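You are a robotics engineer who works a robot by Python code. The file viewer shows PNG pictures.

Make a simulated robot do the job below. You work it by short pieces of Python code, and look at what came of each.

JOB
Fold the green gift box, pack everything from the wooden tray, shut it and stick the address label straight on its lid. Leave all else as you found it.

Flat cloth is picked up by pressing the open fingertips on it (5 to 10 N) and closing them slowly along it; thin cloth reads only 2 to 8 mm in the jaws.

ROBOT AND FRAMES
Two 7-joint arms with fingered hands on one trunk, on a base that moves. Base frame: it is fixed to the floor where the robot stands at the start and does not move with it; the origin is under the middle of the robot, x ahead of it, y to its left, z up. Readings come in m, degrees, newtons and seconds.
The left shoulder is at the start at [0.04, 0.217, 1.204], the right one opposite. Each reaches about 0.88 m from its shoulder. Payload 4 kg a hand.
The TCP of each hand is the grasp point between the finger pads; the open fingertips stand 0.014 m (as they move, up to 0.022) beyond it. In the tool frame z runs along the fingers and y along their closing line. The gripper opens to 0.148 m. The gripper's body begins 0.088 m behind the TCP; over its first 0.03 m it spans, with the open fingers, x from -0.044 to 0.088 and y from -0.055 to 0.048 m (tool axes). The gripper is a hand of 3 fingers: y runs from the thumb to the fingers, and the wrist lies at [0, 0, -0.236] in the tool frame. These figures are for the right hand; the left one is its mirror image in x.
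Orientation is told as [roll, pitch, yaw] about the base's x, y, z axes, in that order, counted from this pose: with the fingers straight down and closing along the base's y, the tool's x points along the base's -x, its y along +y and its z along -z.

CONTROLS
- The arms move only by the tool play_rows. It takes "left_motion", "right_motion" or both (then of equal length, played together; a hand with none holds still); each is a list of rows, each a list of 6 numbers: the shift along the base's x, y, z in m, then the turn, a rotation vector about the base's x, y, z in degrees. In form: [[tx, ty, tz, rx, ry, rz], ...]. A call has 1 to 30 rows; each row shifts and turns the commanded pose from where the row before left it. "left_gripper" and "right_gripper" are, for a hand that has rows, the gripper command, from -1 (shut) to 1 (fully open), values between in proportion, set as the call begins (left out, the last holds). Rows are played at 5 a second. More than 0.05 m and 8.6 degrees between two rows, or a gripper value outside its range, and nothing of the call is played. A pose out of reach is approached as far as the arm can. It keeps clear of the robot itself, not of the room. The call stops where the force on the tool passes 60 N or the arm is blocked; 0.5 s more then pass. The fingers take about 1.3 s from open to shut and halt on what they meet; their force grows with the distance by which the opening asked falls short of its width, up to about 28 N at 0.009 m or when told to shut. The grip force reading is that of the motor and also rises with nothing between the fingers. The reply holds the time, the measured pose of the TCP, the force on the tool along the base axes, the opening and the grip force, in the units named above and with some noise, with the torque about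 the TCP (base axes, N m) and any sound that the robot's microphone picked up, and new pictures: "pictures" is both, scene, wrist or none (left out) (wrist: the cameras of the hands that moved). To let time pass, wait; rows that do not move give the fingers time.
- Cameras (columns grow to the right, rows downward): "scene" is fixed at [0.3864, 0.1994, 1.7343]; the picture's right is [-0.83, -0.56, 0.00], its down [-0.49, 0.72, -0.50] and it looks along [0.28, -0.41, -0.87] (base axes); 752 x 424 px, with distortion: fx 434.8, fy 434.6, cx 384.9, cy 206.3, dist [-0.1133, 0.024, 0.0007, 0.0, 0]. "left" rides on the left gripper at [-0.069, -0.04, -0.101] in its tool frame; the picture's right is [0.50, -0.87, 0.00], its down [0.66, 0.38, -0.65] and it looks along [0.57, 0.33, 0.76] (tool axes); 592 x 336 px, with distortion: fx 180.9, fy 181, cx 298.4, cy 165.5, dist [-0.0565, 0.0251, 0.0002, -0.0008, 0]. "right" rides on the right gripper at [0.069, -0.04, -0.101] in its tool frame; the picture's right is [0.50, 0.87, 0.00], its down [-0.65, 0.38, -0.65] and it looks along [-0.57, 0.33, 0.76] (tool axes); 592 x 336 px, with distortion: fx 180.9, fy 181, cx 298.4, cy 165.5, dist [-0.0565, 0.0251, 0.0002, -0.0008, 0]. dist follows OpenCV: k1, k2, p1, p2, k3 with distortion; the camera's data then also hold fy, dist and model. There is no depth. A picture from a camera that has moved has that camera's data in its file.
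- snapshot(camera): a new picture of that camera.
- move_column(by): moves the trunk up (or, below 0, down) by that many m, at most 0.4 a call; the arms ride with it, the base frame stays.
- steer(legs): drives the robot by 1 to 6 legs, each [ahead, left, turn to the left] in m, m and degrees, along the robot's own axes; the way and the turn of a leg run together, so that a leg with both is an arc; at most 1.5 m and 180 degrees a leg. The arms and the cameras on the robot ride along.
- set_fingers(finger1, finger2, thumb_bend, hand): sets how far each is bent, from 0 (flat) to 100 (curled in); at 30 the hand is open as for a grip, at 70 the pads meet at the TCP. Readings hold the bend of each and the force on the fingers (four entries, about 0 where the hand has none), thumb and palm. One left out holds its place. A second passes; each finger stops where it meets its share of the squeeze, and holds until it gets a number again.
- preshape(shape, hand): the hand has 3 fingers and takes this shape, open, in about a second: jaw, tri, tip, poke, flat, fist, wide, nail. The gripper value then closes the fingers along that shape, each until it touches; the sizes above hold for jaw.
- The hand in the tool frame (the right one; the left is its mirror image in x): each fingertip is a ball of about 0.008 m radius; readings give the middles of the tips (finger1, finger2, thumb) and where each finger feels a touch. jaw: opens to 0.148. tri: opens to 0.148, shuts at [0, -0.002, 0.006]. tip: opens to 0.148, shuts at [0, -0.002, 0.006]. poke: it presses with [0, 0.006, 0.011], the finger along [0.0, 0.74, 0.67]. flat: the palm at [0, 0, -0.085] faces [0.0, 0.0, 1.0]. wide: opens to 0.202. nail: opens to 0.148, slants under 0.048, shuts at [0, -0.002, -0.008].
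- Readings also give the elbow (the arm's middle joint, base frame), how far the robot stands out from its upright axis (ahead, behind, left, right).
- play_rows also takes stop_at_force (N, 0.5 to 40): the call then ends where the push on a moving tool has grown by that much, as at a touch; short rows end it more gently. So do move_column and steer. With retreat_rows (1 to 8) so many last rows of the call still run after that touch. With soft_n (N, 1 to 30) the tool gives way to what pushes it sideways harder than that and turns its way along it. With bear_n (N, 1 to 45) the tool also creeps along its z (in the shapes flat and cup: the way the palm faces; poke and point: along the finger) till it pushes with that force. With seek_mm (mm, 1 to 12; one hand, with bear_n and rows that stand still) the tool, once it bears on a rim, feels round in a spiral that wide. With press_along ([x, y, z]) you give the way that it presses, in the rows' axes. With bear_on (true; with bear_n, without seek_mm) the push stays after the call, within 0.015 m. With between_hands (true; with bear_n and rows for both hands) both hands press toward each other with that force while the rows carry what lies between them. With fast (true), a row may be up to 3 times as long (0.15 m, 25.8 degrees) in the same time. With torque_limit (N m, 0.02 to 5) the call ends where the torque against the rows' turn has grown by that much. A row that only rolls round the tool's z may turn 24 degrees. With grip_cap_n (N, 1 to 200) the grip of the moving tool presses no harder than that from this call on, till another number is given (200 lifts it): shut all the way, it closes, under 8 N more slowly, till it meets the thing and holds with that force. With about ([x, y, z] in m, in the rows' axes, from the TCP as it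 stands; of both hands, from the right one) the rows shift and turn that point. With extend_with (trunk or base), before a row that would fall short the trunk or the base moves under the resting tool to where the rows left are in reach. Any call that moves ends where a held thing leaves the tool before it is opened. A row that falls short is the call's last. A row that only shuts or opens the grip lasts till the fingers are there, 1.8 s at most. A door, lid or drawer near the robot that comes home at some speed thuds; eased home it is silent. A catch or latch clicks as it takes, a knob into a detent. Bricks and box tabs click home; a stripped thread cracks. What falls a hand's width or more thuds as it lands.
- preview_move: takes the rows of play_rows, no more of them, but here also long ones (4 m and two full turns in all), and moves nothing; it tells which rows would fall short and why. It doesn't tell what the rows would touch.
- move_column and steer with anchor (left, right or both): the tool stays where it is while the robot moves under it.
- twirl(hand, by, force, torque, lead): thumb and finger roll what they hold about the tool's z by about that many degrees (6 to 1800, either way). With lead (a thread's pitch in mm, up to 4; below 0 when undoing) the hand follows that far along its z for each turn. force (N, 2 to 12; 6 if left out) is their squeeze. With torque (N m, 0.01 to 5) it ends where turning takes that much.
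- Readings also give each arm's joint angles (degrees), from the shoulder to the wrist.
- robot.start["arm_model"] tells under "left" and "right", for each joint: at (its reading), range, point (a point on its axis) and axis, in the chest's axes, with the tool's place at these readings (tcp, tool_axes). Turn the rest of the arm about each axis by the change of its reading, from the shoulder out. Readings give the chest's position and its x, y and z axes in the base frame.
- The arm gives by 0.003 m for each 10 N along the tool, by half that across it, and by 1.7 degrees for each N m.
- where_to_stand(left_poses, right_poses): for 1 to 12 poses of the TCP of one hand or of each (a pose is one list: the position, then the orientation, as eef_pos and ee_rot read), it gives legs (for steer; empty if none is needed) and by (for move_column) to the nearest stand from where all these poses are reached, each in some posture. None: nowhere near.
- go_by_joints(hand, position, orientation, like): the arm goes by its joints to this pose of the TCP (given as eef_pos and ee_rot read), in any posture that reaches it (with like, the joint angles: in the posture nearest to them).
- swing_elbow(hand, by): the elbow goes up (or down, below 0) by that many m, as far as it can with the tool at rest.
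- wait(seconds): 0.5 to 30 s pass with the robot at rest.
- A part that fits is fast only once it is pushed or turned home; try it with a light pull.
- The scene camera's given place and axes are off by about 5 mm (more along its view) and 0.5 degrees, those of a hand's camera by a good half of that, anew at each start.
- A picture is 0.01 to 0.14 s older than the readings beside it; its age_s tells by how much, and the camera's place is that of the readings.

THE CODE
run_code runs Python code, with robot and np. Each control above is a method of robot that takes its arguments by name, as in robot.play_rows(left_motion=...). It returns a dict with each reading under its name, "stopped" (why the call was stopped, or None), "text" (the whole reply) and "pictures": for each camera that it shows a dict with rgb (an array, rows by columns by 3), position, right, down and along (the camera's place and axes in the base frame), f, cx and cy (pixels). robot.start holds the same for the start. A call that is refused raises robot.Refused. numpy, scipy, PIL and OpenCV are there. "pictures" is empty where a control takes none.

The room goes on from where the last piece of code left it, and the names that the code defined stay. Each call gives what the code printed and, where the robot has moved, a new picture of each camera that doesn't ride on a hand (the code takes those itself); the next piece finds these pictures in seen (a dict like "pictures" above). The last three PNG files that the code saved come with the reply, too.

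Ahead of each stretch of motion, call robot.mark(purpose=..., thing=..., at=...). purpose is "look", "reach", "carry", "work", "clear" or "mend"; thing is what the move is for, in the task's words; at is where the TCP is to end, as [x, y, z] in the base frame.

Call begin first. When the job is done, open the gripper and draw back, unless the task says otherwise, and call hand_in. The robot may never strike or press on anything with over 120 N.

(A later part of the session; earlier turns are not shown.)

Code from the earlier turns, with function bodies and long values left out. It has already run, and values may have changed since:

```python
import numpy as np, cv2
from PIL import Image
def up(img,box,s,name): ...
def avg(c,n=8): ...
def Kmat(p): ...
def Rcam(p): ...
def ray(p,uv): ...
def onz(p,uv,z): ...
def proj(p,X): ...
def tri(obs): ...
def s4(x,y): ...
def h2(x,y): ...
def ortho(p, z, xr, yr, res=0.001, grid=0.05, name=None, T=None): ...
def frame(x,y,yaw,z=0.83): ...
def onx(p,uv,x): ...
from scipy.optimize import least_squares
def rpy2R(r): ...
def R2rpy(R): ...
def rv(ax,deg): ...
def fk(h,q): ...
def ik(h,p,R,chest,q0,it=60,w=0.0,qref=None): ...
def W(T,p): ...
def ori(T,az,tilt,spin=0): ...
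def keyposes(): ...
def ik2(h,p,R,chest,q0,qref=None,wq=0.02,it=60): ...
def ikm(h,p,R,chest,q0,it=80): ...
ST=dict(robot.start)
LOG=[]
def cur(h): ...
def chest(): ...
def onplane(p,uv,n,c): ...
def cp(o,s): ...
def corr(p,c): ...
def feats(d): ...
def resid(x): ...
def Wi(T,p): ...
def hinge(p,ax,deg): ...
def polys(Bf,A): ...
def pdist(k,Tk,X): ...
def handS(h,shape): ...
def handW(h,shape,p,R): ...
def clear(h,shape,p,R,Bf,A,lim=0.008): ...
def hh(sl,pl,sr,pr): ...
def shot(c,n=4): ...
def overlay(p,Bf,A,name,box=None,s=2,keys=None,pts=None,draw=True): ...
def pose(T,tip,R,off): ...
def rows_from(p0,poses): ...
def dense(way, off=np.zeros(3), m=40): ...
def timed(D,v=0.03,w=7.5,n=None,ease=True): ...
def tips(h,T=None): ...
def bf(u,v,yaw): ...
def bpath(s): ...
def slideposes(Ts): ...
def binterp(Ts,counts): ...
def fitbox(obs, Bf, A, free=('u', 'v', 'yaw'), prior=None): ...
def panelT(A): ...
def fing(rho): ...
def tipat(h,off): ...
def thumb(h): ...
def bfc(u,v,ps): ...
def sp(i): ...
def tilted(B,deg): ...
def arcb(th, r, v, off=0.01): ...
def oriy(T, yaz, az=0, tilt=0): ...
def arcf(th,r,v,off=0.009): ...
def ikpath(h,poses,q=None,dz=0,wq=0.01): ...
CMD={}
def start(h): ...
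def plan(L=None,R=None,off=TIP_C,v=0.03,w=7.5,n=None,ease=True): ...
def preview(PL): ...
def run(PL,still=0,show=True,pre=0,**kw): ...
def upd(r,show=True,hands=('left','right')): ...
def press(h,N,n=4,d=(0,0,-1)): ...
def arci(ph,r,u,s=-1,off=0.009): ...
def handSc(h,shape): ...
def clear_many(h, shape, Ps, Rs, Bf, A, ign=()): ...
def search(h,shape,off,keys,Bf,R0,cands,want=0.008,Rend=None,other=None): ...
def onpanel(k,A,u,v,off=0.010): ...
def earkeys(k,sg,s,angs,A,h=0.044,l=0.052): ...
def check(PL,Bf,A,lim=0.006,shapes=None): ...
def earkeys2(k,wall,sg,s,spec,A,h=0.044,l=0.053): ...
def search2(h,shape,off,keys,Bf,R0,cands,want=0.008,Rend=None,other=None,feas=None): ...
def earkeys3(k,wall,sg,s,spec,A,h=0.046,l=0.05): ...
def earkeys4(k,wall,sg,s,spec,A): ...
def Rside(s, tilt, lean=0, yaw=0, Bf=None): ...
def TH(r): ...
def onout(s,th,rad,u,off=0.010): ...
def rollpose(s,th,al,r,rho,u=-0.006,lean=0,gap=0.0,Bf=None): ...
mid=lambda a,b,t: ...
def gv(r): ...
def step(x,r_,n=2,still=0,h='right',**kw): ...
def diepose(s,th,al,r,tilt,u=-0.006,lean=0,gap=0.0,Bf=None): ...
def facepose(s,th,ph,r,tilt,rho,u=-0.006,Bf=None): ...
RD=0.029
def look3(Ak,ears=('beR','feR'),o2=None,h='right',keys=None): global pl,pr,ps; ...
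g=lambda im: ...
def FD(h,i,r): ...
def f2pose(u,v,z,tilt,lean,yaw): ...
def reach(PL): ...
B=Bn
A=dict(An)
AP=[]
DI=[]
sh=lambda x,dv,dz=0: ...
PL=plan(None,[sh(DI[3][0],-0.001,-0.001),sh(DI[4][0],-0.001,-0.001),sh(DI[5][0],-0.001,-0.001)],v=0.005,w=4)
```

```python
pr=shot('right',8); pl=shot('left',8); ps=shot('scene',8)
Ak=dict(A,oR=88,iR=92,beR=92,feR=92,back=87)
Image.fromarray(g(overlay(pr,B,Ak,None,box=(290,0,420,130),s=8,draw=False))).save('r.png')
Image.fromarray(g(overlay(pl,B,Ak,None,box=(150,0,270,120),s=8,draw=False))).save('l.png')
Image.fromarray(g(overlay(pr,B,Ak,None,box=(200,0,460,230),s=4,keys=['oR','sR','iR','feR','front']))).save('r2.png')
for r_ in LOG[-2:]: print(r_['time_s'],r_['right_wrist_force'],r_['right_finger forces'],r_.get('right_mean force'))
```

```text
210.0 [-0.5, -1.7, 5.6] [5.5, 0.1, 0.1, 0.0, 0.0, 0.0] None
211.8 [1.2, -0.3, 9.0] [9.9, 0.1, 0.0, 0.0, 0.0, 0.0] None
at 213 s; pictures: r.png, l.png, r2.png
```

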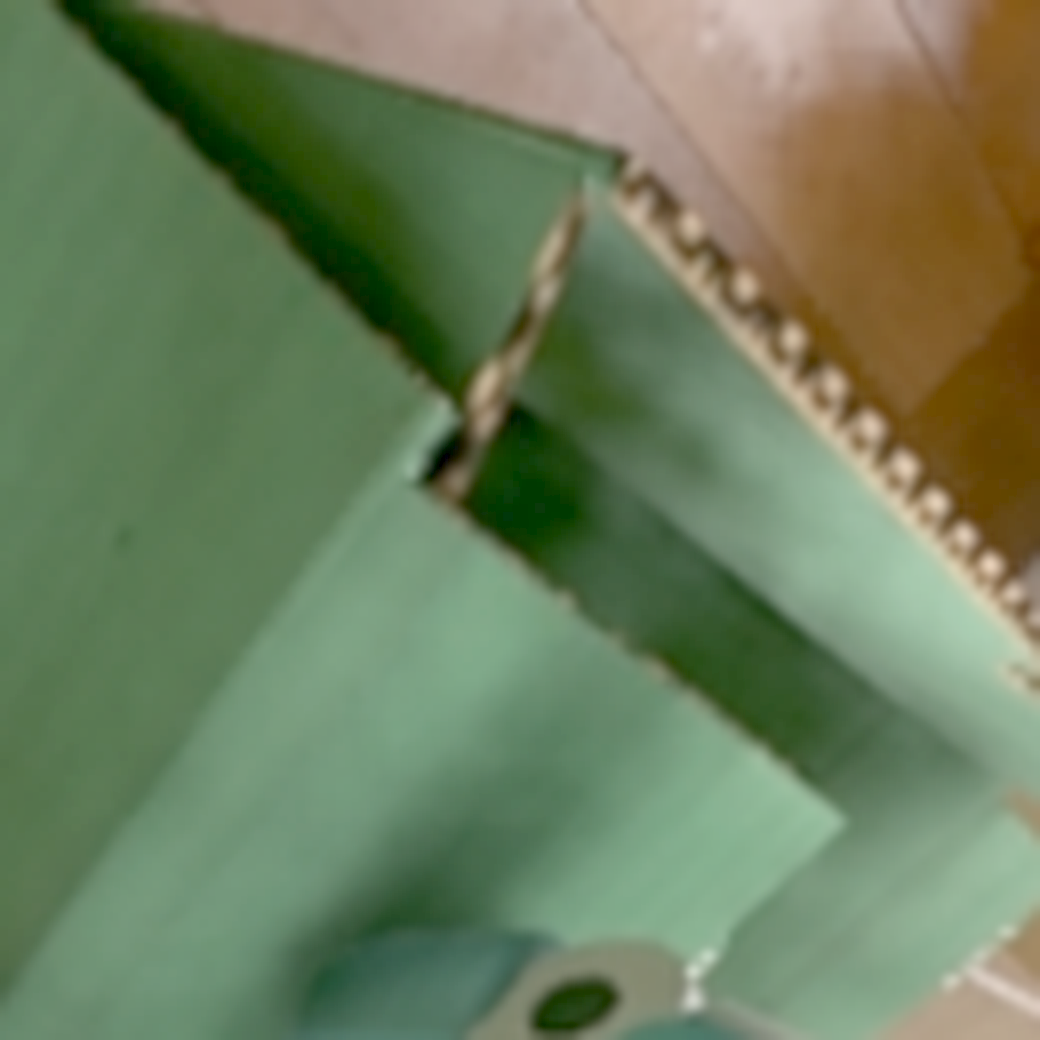

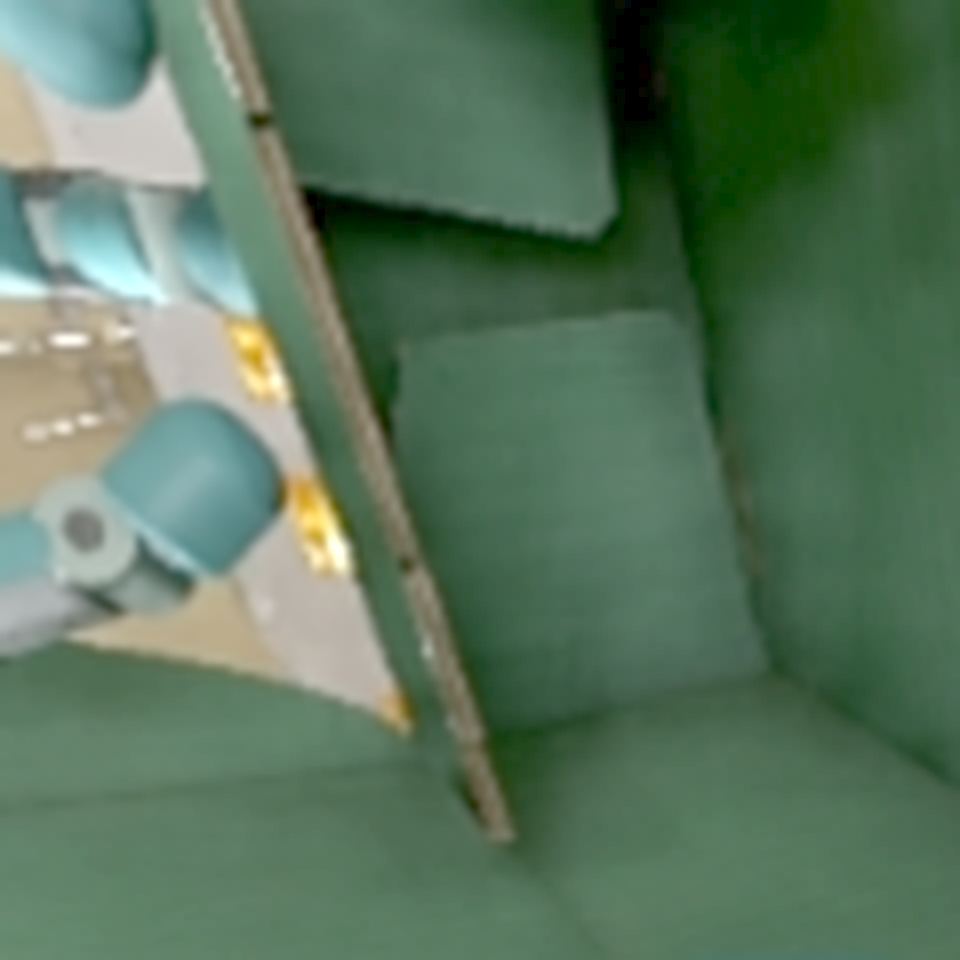

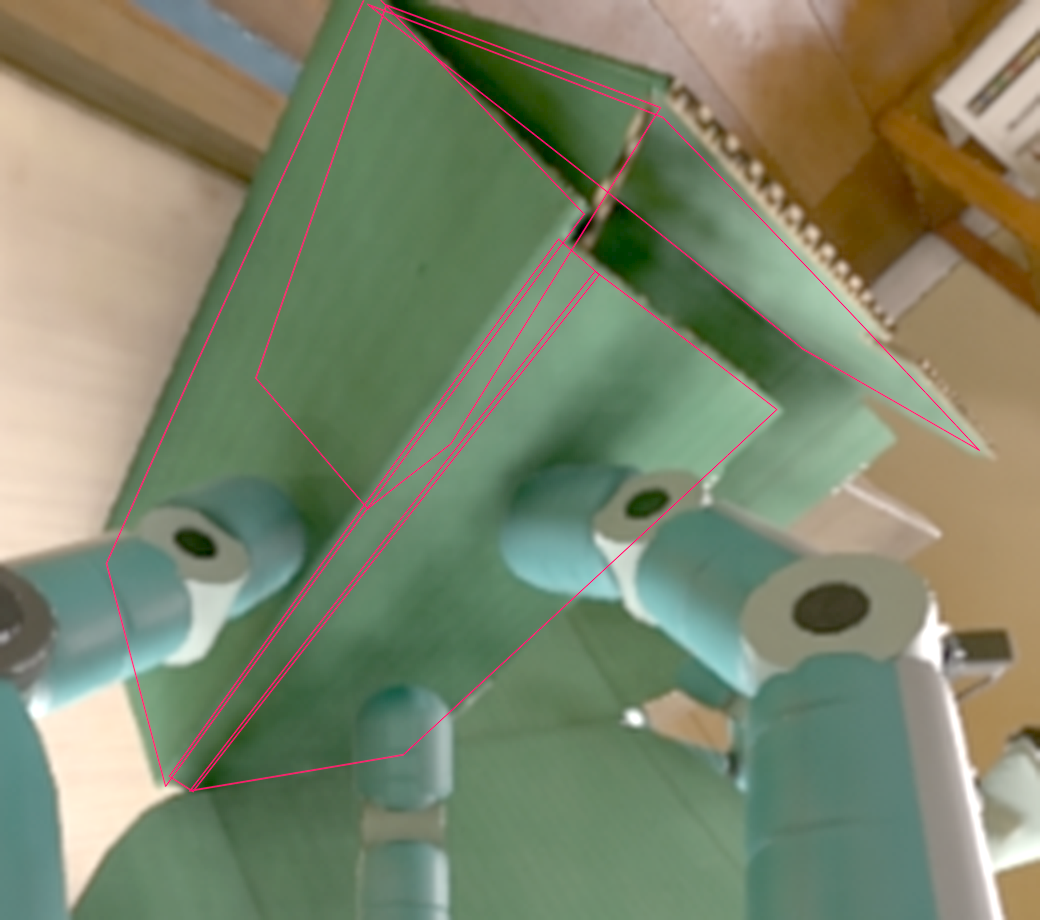

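```python
def fing(rho):
    if rho<=0.082:
        a=(rho-0.008)/0.074
        return [(0.038,-0.093),(0.033+0.033*a,-0.041-0.007*a*a),(0.015+0.064*a,-0.012-0.004*a),(rho,0.006)]
    t=(rho-0.082)/0.027; P0=np.array([(0.038,-0.093),(0.066,-0.048),(0.079,-0.016),(0.082,0.006)]); P1=np.array([(0.038,-0.093),(0.0786,-0.059),(0.1,-0.032),(0.109,-0.012)])
    return (P0*(1-t)+P1*t).tolist()
def FD(h,i,r):
    d=[(0.866,0.5),(-0.866,0.5),(0,-1)][i]; return np.array([d[0]*r*(-1 if h=='left' else 1),d[1]*r,fing(r)[3][1]])
def roll3(s,th,al,rho,rr,spin,z1,wall=88,h='right',u0=None,x0=None):
    n='L' if s>0 else 'R'; Ak={'o'+n:th,'i'+n:180-th-al}; T=panelT(Ak); Ti=np.linalg.inv(B@T['i'+n]); To=np.linalg.inv(B@T['o'+n]); Tf=np.linalg.inv(B@panelT({'front':wall})['front'])
    mk=lambda x:(W(B,x[:3]),Rside(s,x[3],x[4])@rv([0,0,1],-s*spin))
    def f(x):
        p,R=mk(x); a=W(Ti,p+R@FD(h,1,rr[1])); b=W(To,p+R@FD(h,2,rr[2])); c_=W(Tf,p+R@FD(h,0,rr[0]))
        return np.array([a[2]+0.010,abs(a[1])-0.1917-rho,b[2]+0.010,c_[2]+0.010,(-c_[0]-0.074)-z1])*1000
    o=least_squares(f,x0 if x0 is not None else [-0.01,s*0.1,0.07,35,15],x_scale=[.01,.01,.01,10,10]); x=mk(o.x)
    return x,Ak,o.x,np.abs(o.fun).max()
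A.update(back=87,front=78,beL=15,beR=92,feR=92)
rr=[0.074,0.035,0.029]; spin=-17
D3=[]
for th,al,rho,z1 in [(86,34,0.026,0.068),(86,18,0.026,0.062),(86,0,0.027,0.058),(86,-20,0.028,0.052),(87,-40,0.033,0.044),(88,-52,0.04,0.036),(89,-60,0.047,0.028)]:
    x,Aq,xx,e=roll3(-1,th,al,rho,rr,spin,z1); D3.append((x,Aq))
    print(al,xx.round(3),round(e,1),[Wi(B,x[0]+x[1]@FD('right',i,rr[i])).round(3).tolist() for i in range(3)])
    print('    ',[c_ for c_ in clear('right',rr,*x,B,dict(A,**Aq,front=88),0.005) if not (c_[2].endswith('tip') and c_[0]>=0)])
print(ikpath('right',[d[0] for d in D3]))
```

```text
34 [-1.3000e-02 -1.1400e-01  7.6000e-02  5.9344e+01  1.6416e+01] 0.0 [[-0.085, -0.101, 0.067], [0.005, -0.096, 0.101], [0.003, -0.123, 0.053]]
     [(0, 'feR', 'f13'), (0, 'front', 'f13'), (2, 'oR', 'f13')]
18 [-1.3000e-02 -1.1100e-01  7.3000e-02  5.1326e+01  1.6915e+01] 0.0 [[-0.085, -0.096, 0.061], [0.005, -0.09, 0.095], [0.002, -0.123, 0.051]]
     [(0, 'front', 'f13'), (1, 'feR', 'f13'), (3, 'oR', 'f12'), (3, 'oR', 'f13')]
0 [-1.4000e-02 -1.0700e-01  6.8000e-02  4.2978e+01  1.4745e+01] 0.0 [[-0.085, -0.091, 0.057], [0.006, -0.084, 0.087], [0.001, -0.123, 0.048]]
     [(0, 'front', 'f13'), (1, 'front', 'f12'), (2, 'feR', 'f12'), (2, 'feR', 'f13'), (3, 'oR', 'f12'), (5, 'iR', 'f12'), (5, 'iR', 'f23'), (5, 'oR', 'th3'), (5, 'sR', 'f12')]
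-20 [-1.3000e-02 -1.0500e-01  6.0000e-02  3.8607e+01  1.1927e+01] 0.0 [[-0.085, -0.088, 0.051], [0.008, -0.081, 0.076], [-0.0, -0.123, 0.04]]
     [(-2, 'front', 'f12'), (-1, 'feR', 'f12'), (0, 'front', 'f13'), (1, 'oR', 'f12'), (3, 'feR', 'f13'), (3, 'iR', 'f12'), (3, 'sR', 'f12'), (4, 'iR', 'f23'), (4, 'oR', 'th3')]
-40 [-1.300e-02 -1.020e-01  4.900e-02  3.437e+01  8.443e+00] 0.0 [[-0.085, -0.085, 0.043], [0.01, -0.077, 0.062], [-0.001, -0.121, 0.03]]
     [(-5, 'front', 'f12'), (-4, 'feR', 'f12'), (-1, 'oR', 'f12'), (0, 'front', 'f13'), (0, 'sR', 'f12'), (1, 'iR', 'f12'), (2, 'iR', 'f23'), (4, 'oR', 'th3')]
-52 [-1.2000e-02 -1.0000e-01  3.9000e-02  3.1675e+01  6.0300e+00] 0.0 [[-0.084, -0.083, 0.035], [0.011, -0.075, 0.049], [-0.002, -0.12, 0.02]]
     [(-8, 'front', 'f12'), (-7, 'feR', 'f12'), (-4, 'oR', 'f12'), (-2, 'iR', 'f12'), (-2, 'sR', 'f12'), (-1, 'front', 'f13'), (1, 'iR', 'f23'), (3, 'oR', 'f11'), (3, 'sR', 'f11'), (4, 'iR', 'f11'), (4, 'oR', 'th3')]
-60 [-1.2000e-02 -9.9000e-02  2.9000e-02  3.0649e+01  4.4770e+00] 0.0 [[-0.084, -0.082, 0.027], [0.011, -0.074, 0.039], [-0.002, -0.12, 0.01]]
     [(-9, 'front', 'f12'), (-9, 'oR', 'f12'), (-8, 'feR', 'f12'), (-5, 'oR', 'f11'), (-5, 'sR', 'f12'), (-4, 'sR', 'f11'), (-2, 'front', 'f13'), (-2, 'iR', 'f12'), (-1, 'front', 'f11'), (0, 'feR', 'f11'), (0, 'iR', 'f11'), (0, 'iR', 'f23'), (2, 'iR', 'f22'), (4, 'oR', 'th3')]
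[([5, 21, -14, 107, 101, -87, -71], 0.0, 0, [-0.01, -0.22, 0.19]), ([5, 20, -16, 112, 91, -92, -62], 0.0, 0, [-0.02, -0.2, 0.21]), ([8, 18, -19, 116, 84, -100, -49], 0.0, 0, [-0.02, -0.17, 0.24]), ([9, 16, -20, 115, 82, -106, -43], 0.0, 0, [-0.01, -0.15, 0.24]), ([11, 14, -22, 113, 82, -113, -37], 0.0, 0, [-0.0, -0.14, 0.24]), ([12, 12, -23, 111, 82, -116, -34], 0.0, 0, [0.0, -0.13, 0.24]), ([13, 12, -23, 109, 81, -117, -33], 0.0, 0, [0.01, -0.12, 0.23])]
at 213 s; pictures: none, as the robot has not moved
```

```python
def fclear(h,rr,p,R,Ak,panels,grp):
    X,r_,N=handW(h,rr,p,R); T=panelT(Ak); m=np.array([n.startswith(grp) for n in N]); return min((pdist(k,B@T[k],X[m])-r_[m]).min() for k in panels)
def roll4(s,th,al,rho,rr,spin,lean,wall=86,h='right'):
    n='L' if s>0 else 'R'; Ak={'o'+n:th,'i'+n:180-th-al}; T=panelT(Ak); Ti=np.linalg.inv(B@T['i'+n]); To=np.linalg.inv(B@T['o'+n])
    mk=lambda x,u:(W(B,[u,x[0],x[1]]),Rside(s,x[2],lean)@rv([0,0,1],-s*spin))
    def f(x):
        p,R=mk(x,0); a=W(Ti,p+R@FD(h,1,rr[1])); b=W(To,p+R@FD(h,2,rr[2]))
        return np.array([a[2]+0.010,abs(a[1])-0.1917-rho,b[2]+0.010])*1000
    o=least_squares(f,[s*0.1,0.07,35],x_scale=[.01,.01,10])
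    for u in np.arange(-0.04,0.02,0.0005):
        if fclear(h,rr,*mk(o.x,u),{'front':wall},['front'],'f1')<0: break
    return mk(o.x,u),Ak,np.r_[u,o.x]
for spin,lean0,r1 in [(-8,22,0.076),(-14,20,0.074)]:
  rr=[r1,0.035,0.029]; print(spin,lean0)
  D3=[]
  for th,al,rho,dl in [(86,34,0.024,0),(86,18,0.025,0),(86,0,0.026,0),(86,-20,0.027,-1),(87,-40,0.032,-3),(88,-52,0.039,-5),(89,-60,0.047,-6)]:
    x,Aq,xx=roll4(-1,th,al,rho,rr,spin,lean0+dl); D3.append((x,Aq))
    print(al,np.round(xx,3).tolist(),[Wi(B,x[0]+x[1]@FD('right',i,rr[i])).round(3).tolist() for i in range(3)],[c_ for c_ in clear('right',rr,*x,B,dict(A,**Aq,front=86),0.004) if not (c_[2].endswith('tip') and c_[0]>=0)])
```

```text
-8 22
34 [-0.014, -0.114, 0.075, 59.637] [[-0.088, -0.094, 0.069], [0.005, -0.098, 0.1], [-0.0, -0.123, 0.051]] [(0, 'front', 'f13'), (2, 'feR', 'f13')]
18 [-0.015, -0.109, 0.073, 49.956] [[-0.087, -0.086, 0.063], [0.006, -0.091, 0.095], [-0.002, -0.123, 0.05]] [(0, 'front', 'f13'), (4, 'front', 'f12')]
0 [-0.016, -0.105, 0.068, 40.889] [[-0.087, -0.08, 0.054], [0.006, -0.085, 0.087], [-0.004, -0.123, 0.048]] [(0, 'front', 'f13'), (1, 'front', 'f12')]
-20 [-0.016, -0.103, 0.059, 35.844] [[-0.086, -0.076, 0.045], [0.007, -0.082, 0.076], [-0.004, -0.123, 0.04]] [(0, 'front', 'f12'), (0, 'front', 'f13'), (4, 'feR', 'f12'), (4, 'iR', 'f23')]
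-40 [-0.016, -0.1, 0.048, 30.526] [[-0.086, -0.072, 0.034], [0.008, -0.078, 0.062], [-0.006, -0.121, 0.031]] [(0, 'front', 'f12'), (1, 'front', 'f13'), (2, 'iR', 'f23'), (4, 'feR', 'f12'), (4, 'oR', 'th3')]
-52 [-0.018, -0.098, 0.038, 26.9] [[-0.088, -0.069, 0.025], [0.007, -0.076, 0.05], [-0.009, -0.12, 0.022]] [(0, 'front', 'f11'), (0, 'front', 'f12'), (1, 'iR', 'f23'), (3, 'feR', 'f11'), (3, 'front', 'f13'), (3, 'oR', 'th3')]
-60 [-0.021, -0.096, 0.028, 24.007] [[-0.091, -0.068, 0.014], [0.004, -0.074, 0.039], [-0.013, -0.12, 0.013]] [(0, 'front', 'f11'), (1, 'iR', 'f23'), (3, 'feR', 'f11'), (3, 'front', 'f12'), (3, 'oR', 'th3')]
-14 20
34 [-0.015, -0.115, 0.074, 61.053] [[-0.087, -0.1, 0.064], [0.002, -0.098, 0.1], [0.001, -0.123, 0.051]] [(0, 'feR', 'f13'), (0, 'front', 'f13')]
18 [-0.016, -0.111, 0.072, 51.987] [[-0.087, -0.093, 0.059], [0.002, -0.091, 0.095], [-0.001, -0.123, 0.05]] [(0, 'front', 'f13'), (1, 'feR', 'f13'), (3, 'front', 'f12')]
0 [-0.016, -0.107, 0.067, 43.677] [[-0.087, -0.088, 0.051], [0.003, -0.085, 0.087], [-0.002, -0.123, 0.047]] [(0, 'front', 'f12'), (0, 'front', 'f13'), (1, 'feR', 'f12'), (3, 'feR', 'f13')]
-20 [-0.016, -0.104, 0.058, 39.19] [[-0.086, -0.085, 0.043], [0.004, -0.082, 0.076], [-0.003, -0.122, 0.039]] [(0, 'feR', 'f12'), (0, 'front', 'f12'), (1, 'front', 'f13'), (3, 'iR', 'f23'), (4, 'oR', 'f12')]
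-40 [-0.017, -0.101, 0.047, 34.558] [[-0.087, -0.081, 0.032], [0.004, -0.078, 0.062], [-0.004, -0.121, 0.029]] [(0, 'feR', 'f12'), (0, 'front', 'f12'), (2, 'front', 'f13'), (2, 'iR', 'f23'), (3, 'oR', 'f12'), (4, 'oR', 'th3')]
-52 [-0.019, -0.099, 0.036, 31.465] [[-0.089, -0.079, 0.023], [0.003, -0.076, 0.05], [-0.007, -0.12, 0.019]] [(0, 'feR', 'f12'), (0, 'front', 'f11'), (0, 'front', 'f12'), (1, 'feR', 'f11'), (1, 'iR', 'f23'), (2, 'oR', 'f11'), (4, 'oR', 'th3')]
-60 [-0.021, -0.098, 0.026, 29.02] [[-0.092, -0.077, 0.014], [0.001, -0.074, 0.039], [-0.01, -0.12, 0.01]] [(0, 'feR', 'f11'), (0, 'front', 'f11'), (0, 'iR', 'f23'), (2, 'oR', 'f11'), (3, 'feR', 'f12'), (3, 'front', 'f12'), (3, 'iR', 'f22'), (4, 'oR', 'th3')]
at 213 s; pictures: none, as the robot has not moved
```

```python
rr=[0.076,0.035,0.029]; D3=[]
for th,al,rho,dl in [(86,34,0.024,0),(86,18,0.025,0),(86,0,0.026,0),(86,-20,0.027,-1),(87,-40,0.032,-3),(88,-52,0.039,-5)]:
    x,Aq,xx=roll4(-1,th,al,rho,rr,-8,22+dl); D3.append((x,Aq))
xu=sh(DI[0][0],0,0.001)
D=dense([xu,D3[0][0],D3[1][0]],TH(RD))
for r1_ in (0.095,0.10):
  print(r1_,[ [c_ for c_ in clear('right',[r1_,0.035,0.029],*x,B,dict(A,oR=86,iR=60,front=77),0.005) if c_[2][:2]=='f1' or c_[1] in ('wR','lid')][:2] for x in timed(D,0.005,4,ease=False)])
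print(reach(plan(None,[xu]+[d[0] for d in D3],v=0.01)))
```

```text
0.095 [[], [], [], [], [], [], [], [], [], []]
0.1 [[], [], [], [], [], [], [], [], [], []]
True
at 213 s; pictures: scene
```

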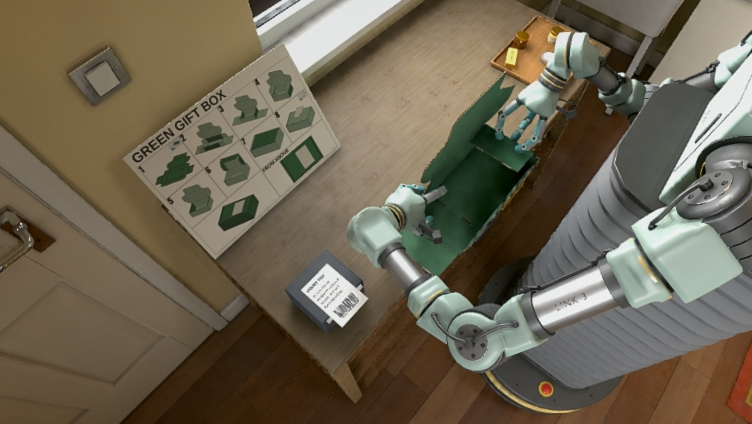

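```python
CMD.pop('left',None); CMD.pop('right',None)
robot.mark(purpose='mend',thing='front wall of the green gift box',at=D3[0][0][0].tolist())
p_,R_=cur('left'); PLl=[(p_-np.array([0,0,0.0055]),R_)]
xu=(0.7*DI[0][0][0]+0.3*DI[1][0][0]+[0,0,0.001],mid(DI[0][0][1],DI[1][0][1],0.3))
PL=plan(PLl,[xu],off=TH(RD),v=0.005,w=5)
r=run(PL); print(tips('right',B))
r=upd(robot.set_fingers(finger1=20,finger2=55,hand='right'),False); print(ST['time_s'],ST['right_bend'],ST['right_fingertips'],ST['right_finger forces'])
```

```text
t 215.0 stopped: None
  left tbl [0.0929 0.24   0.0467] F [-1.7, 0.1, 9.9] gap 0.0555 ff [0.1, 1.5, 0.1, 0.1, 9.5, 0.1] q [ 27  40 -33  74 130 -90 -33]
  right tbl [ 0.027  -0.0162  0.0864] F [0.6, -0.9, 0.2] gap 0.0425 ff [0.1, 0.0, 0.1, 0.0, 0.8, 0.1] q [  10   14   -8  105  108 -112  -30]
  > left_touch: [-, [0.0101, 0.009, 0.0047], [0.0049, -0.052, 0.0143]]
  > right_touch: [-, -, [0.0, -0.0248, 0.0125]]
   err left [-0.4  1.8  0.8] [ 0.4  0.1 -0. ]
   err right [-1.1 -0.8 -2.2] [-0.6 -0.5 -0.2]
[[-0.0339 -0.1016  0.0951]
 [ 0.0156 -0.1009  0.0958]
 [-0.0093 -0.1249  0.0582]]
216.6 [26.0, 55.0, 58.0] [[0.0759, 0.0443, 0.0019], [-0.0309, 0.018, 0.0063], [0.0004, -0.0293, 0.0064]] [0.0, 0.1, 0.0, 0.0, 0.8, 0.0]
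at 217 s; pictures: scene
```

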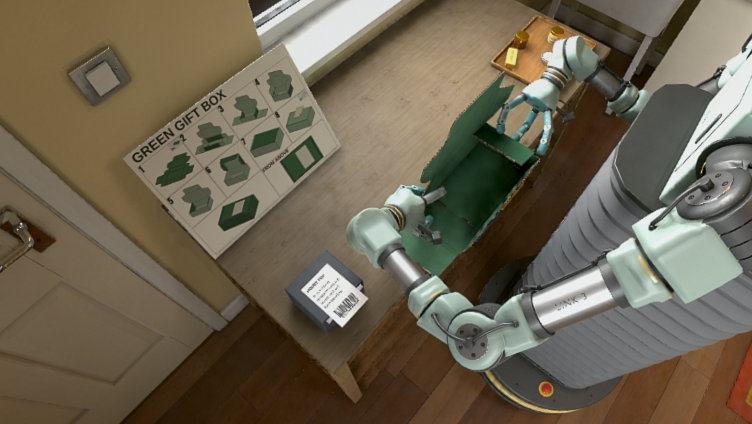

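```python
x1=sh(D3[1][0],0,0.001)
PL=plan(None,[x1],off=TH(RD),v=0.005,w=4)
print([[c_ for c_ in clear('right',[0.092,0.035,0.029],*x,B,dict(A,oR=86,iR=72,front=77),0.004) if c_[2][:2]=='f1' or c_[1] in ('wR','lid')][:2] for x in PL['right']])
r=run(PL,pre=1,stop_at_force=10); print(tips('right',B),ST['right_bend'],ST['right_fingertips'])
look3(dict(A,oR=86,iR=76),keys=['oR','iR','feR','front'])
```

```text
[[], [], [], [], [], [], [], [], []]
t 219.1 stopped: None
  left tbl [0.0928 0.2399 0.0488] F [-0.4, -0.6, 11.1] gap 0.0572 ff [0.0, 1.5, 0.1, 0.0, 11.9, 0.1] q [ 27  40 -33  74 130 -90 -33]
  right tbl [ 0.0219 -0.012   0.0734] F [-0.3, -1.1, 0.6] gap 0.0958 ff [0.0, 0.0, 0.0, 0.1, 1.3, 0.0] q [   1    4   -1  116   89 -110  -57]
  > left_touch: [-, [0.0117, 0.0075, 0.0049], [0.0043, -0.0543, 0.0133]]
  > right_touch: [-, -, [-0.0014, -0.0252, 0.0116]]
   err right [ 0.7 -1.  -0.5] [ 0.2  0.2 -0. ]
[[-0.1045 -0.0877  0.0654]
 [ 0.007  -0.0914  0.0958]
 [-0.0011 -0.1241  0.0502]] [20.0, 55.0, 58.0] [[0.0811, 0.0461, 0.0006], [-0.0309, 0.018, 0.0063], [0.0004, -0.0293, 0.0064]]
crop (415, 89)
at 219 s; pictures: scene, s.png, r.png, l.png
```

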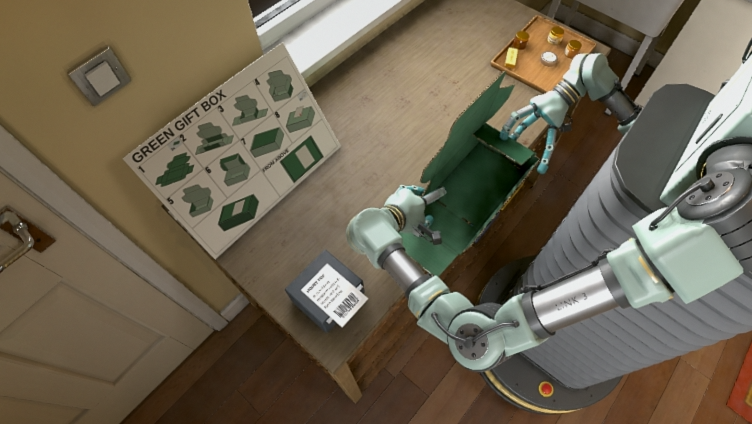

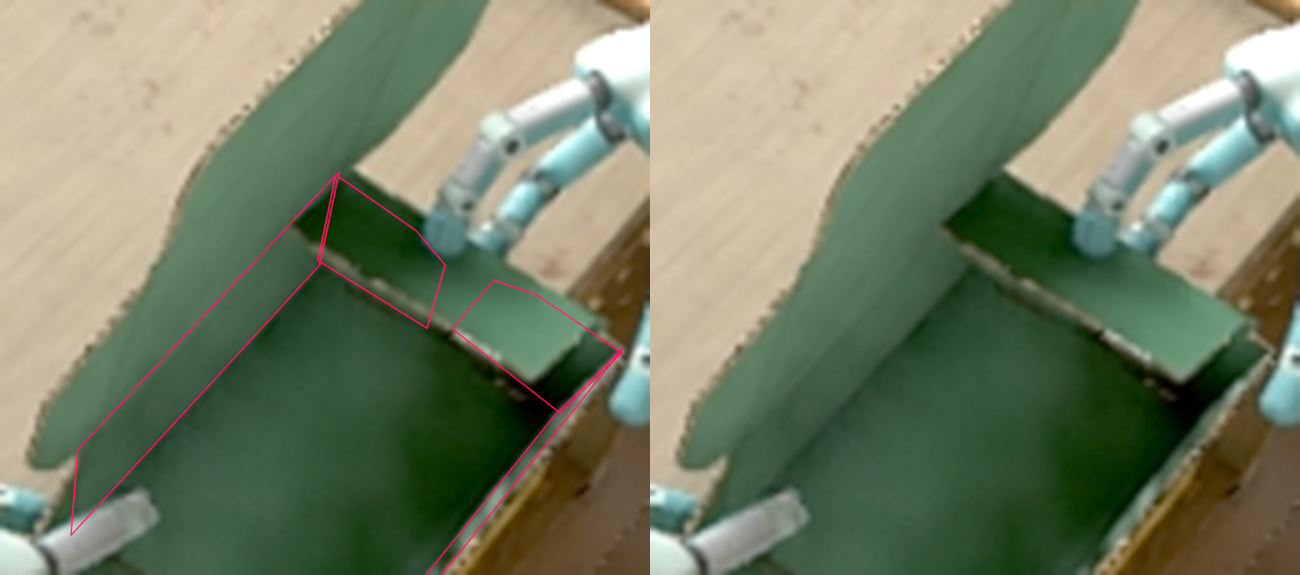

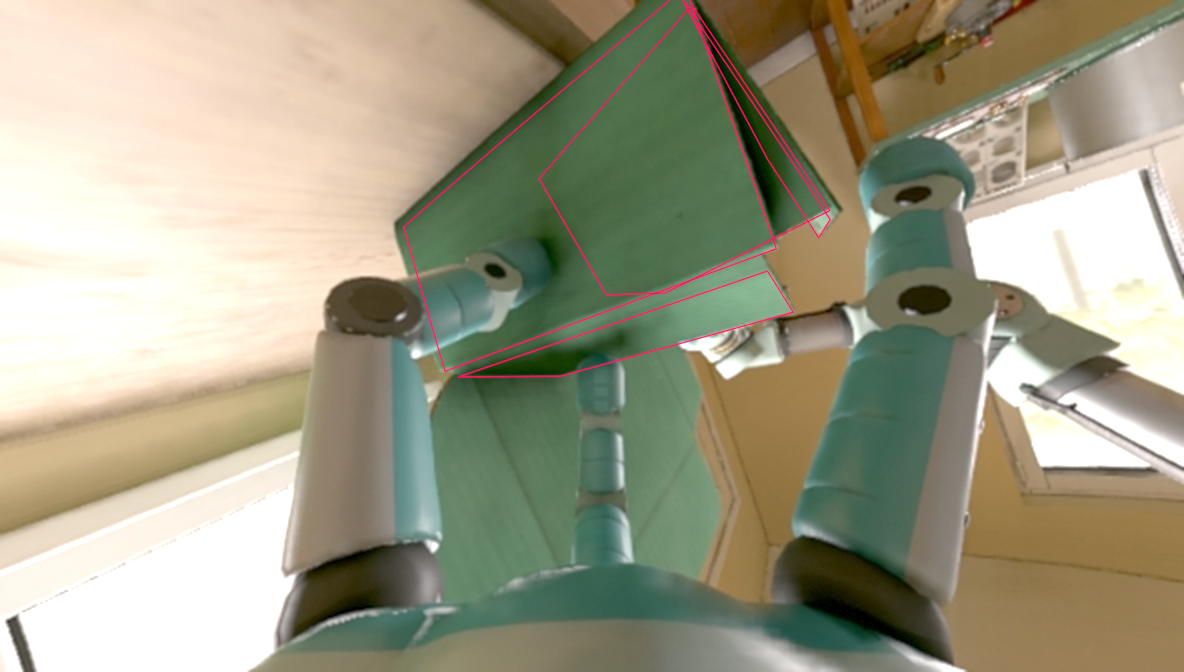

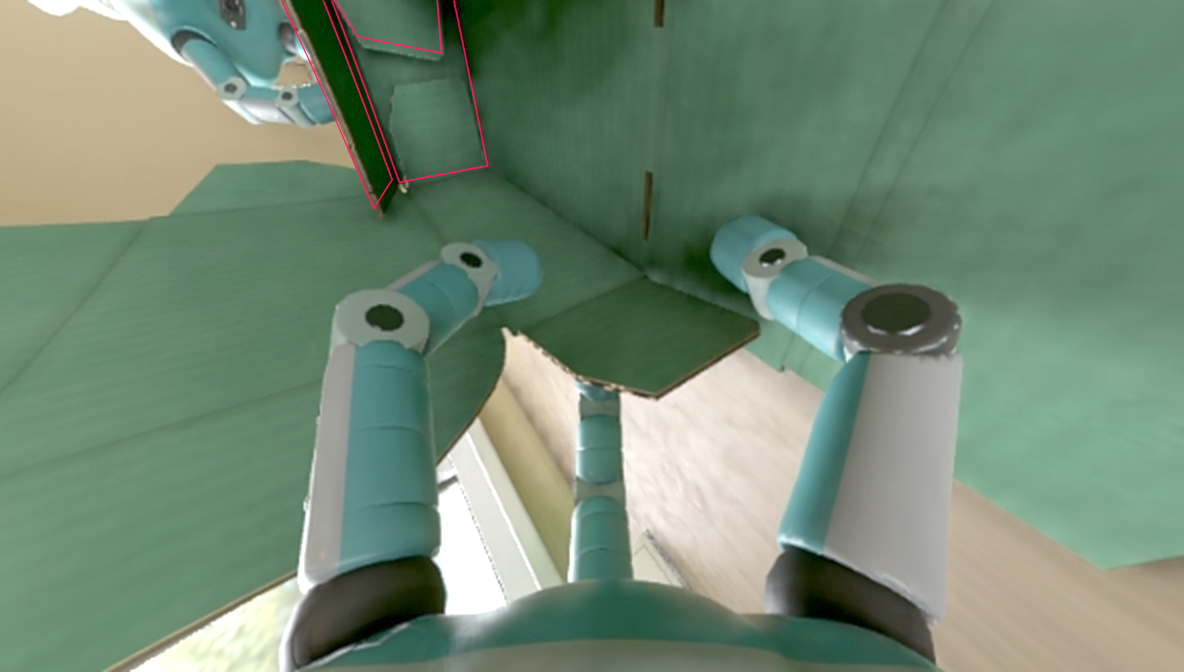

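```python
r=upd(robot.set_fingers(finger1=33,hand='right'),False); print(ST['time_s'],ST['right_bend'],ST['right_fingertips'],ST['right_finger forces']); print(tips('right',B))
look3(dict(A,oR=86,iR=76,front=87),keys=['oR','iR','feR','front'])
```

```text
220.3 [36.0, 55.0, 58.0] [[0.0613, 0.0349, 0.0072], [-0.0309, 0.018, 0.0063], [-0.0003, -0.0299, 0.0066]] [0.9, 0.1, 0.0, 0.0, 1.6, 0.0]
[[-0.081  -0.0874  0.0634]
 [ 0.0068 -0.0908  0.0961]
 [-0.0004 -0.1237  0.0502]]
crop (415, 89)
at 220 s; pictures: scene, s.png, r.png, l.png
```

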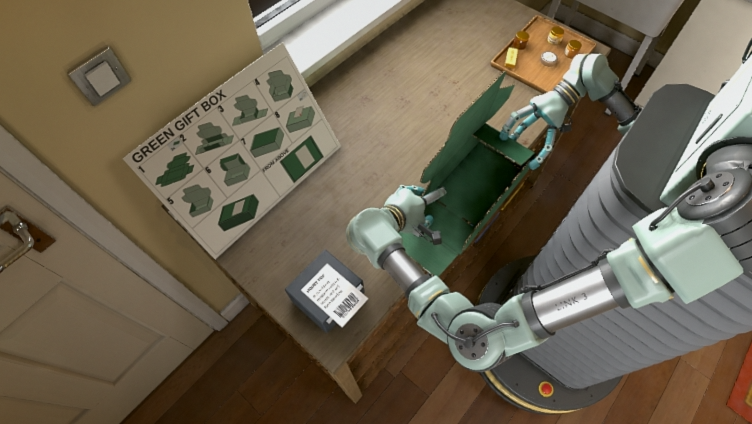

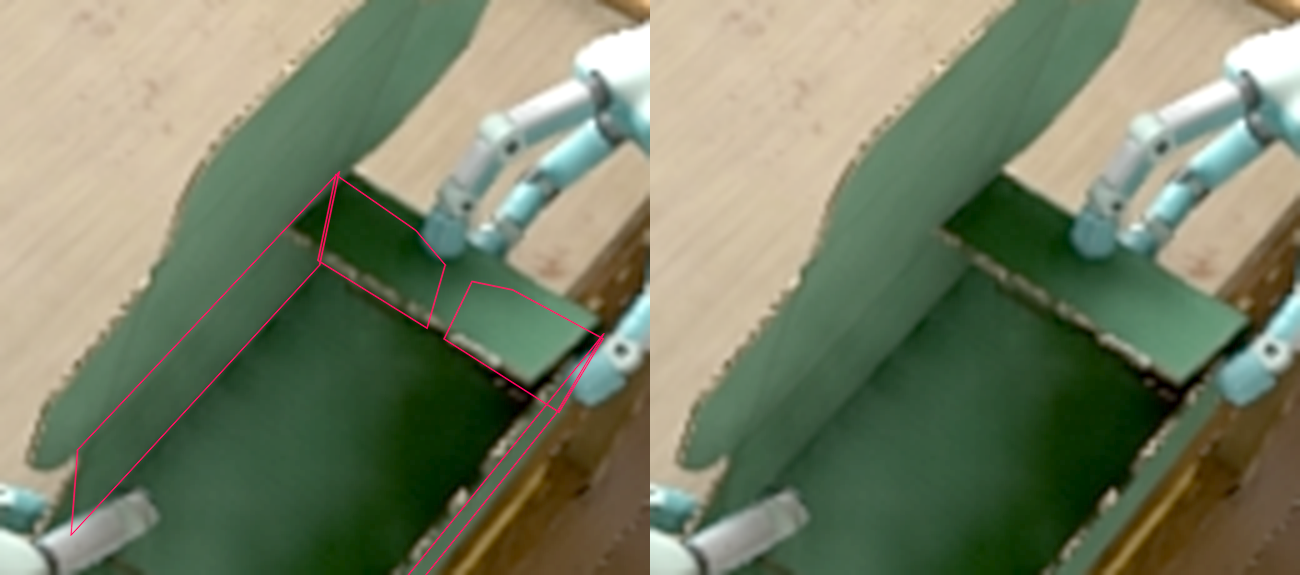

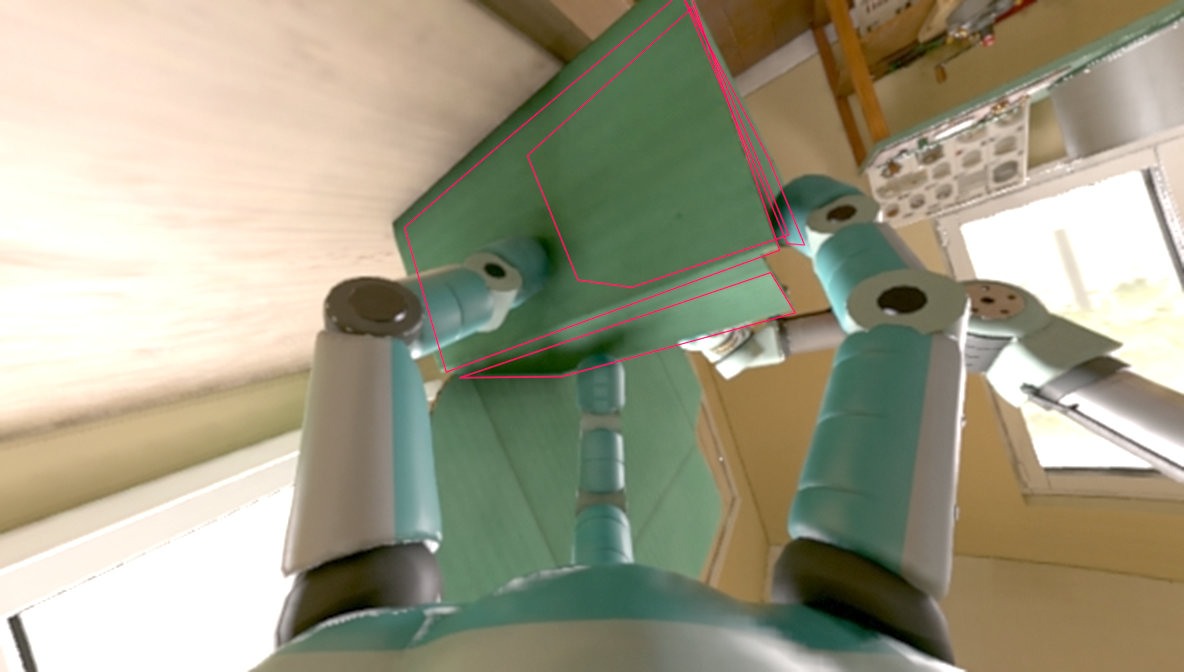

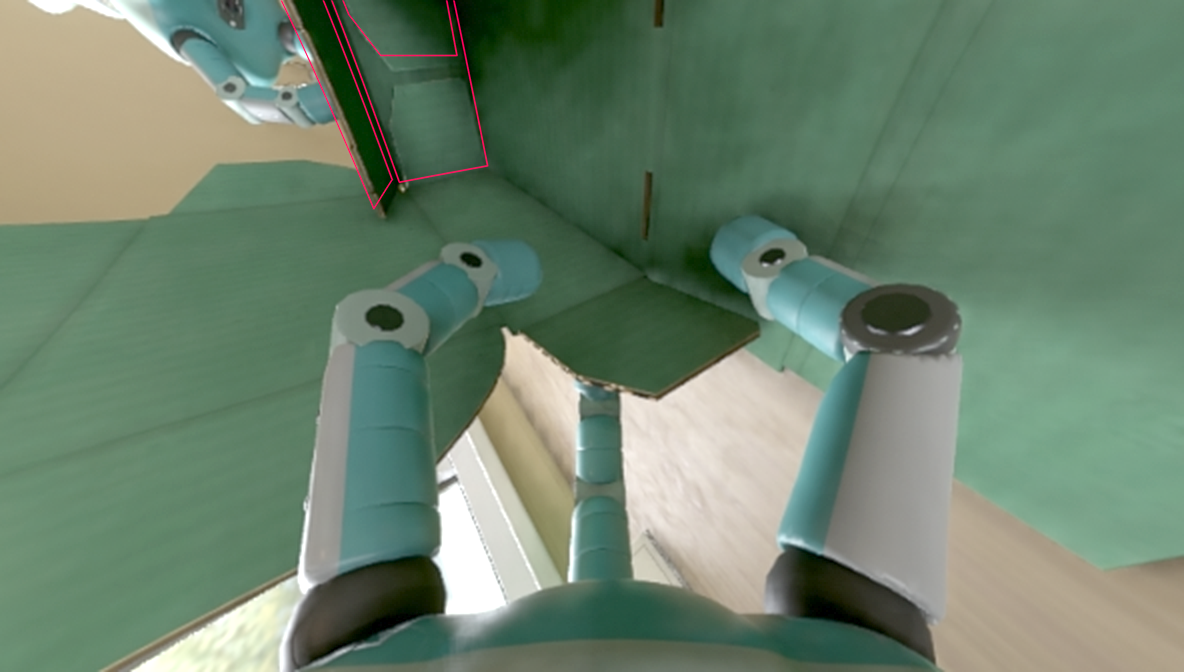

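```python
robot.mark(purpose='work',thing='right inner wall of the green gift box',at=D3[-1][0][0].tolist())
r=run(plan(None,[sh(D3[2][0],-0.0005,-0.001)],off=TH(RD),v=0.004,w=4),pre=2,stop_at_force=18); print(tips('right',B),ST['right_bend'])
if not r['stopped'] and ST['right_bend'][0]<=34:
    r=run(plan(None,[sh(D3[3][0],-0.0005,-0.002),sh(D3[4][0],-0.0005,-0.002)],off=TH(RD),v=0.004,w=4),stop_at_force=16); print(tips('right',B),ST['right_bend'])
look3(dict(A,oR=87,iR=130,front=87),keys=['oR','iR','feR','front'])
```

```text
t 222.2 stopped: None
  left tbl [0.0928 0.2399 0.0488] F [-0.7, -0.8, 12.9] gap 0.0572 ff [0.1, 1.4, 0.0, 0.0, 11.9, 0.0] q [ 27  40 -33  74 130 -90 -33]
  right tbl [ 0.0201 -0.0064  0.0649] F [0.6, 0.1, 2.0] gap 0.0825 ff [0.0, 0.8, 0.1, 0.0, 0.5, 0.0] q [   0    3   -6  120   78 -113  -50]
  > left_touch: [-, [0.0109, 0.0079, 0.0047], [0.0054, -0.0535, 0.0134]]
  > right_touch: [-, [-0.0323, 0.0143, 0.015], [-0.0006, -0.0239, 0.0112]]
   err right [-0.1  1.1 -1.9] [ 0.2 -0.   0.3]
[[-0.0901 -0.0787  0.0525]
 [ 0.0052 -0.0848  0.0851]
 [-0.0028 -0.1226  0.0439]] [32.0, 55.0, 58.0]
t 224.1 stopped: None
  left tbl [0.0928 0.24   0.0488] F [0.0, -1.8, 11.2] gap 0.0572 ff [0.0, 1.4, 0.0, 0.1, 11.9, 0.1] q [ 27  40 -33  74 130 -90 -33]
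  right tbl [ 0.0185 -0.0016  0.0472] F [-0.3, -0.6, 2.6] gap 0.0809 ff [0.0, 2.1, 0.1, 0.0, 2.1, 0.0] q [   1    0  -11  121   66 -120  -42]
  > left_touch: [-, [0.0115, 0.0087, 0.0048], [0.0062, -0.0537, 0.0135]]
  > right_touch: [-, [-0.0273, 0.0092, 0.0086], [-0.0006, -0.0251, 0.0096]]
   err right [-1.2  0.2  1.2] [-0.3 -0.  -0.1]
[[-0.0887 -0.0717  0.0331]
 [ 0.0059 -0.0795  0.0585]
 [-0.0067 -0.1222  0.0292]] [33.0, 56.0, 58.0]
crop (415, 89)
at 224 s; pictures: scene, s.png, r.png, l.png
```

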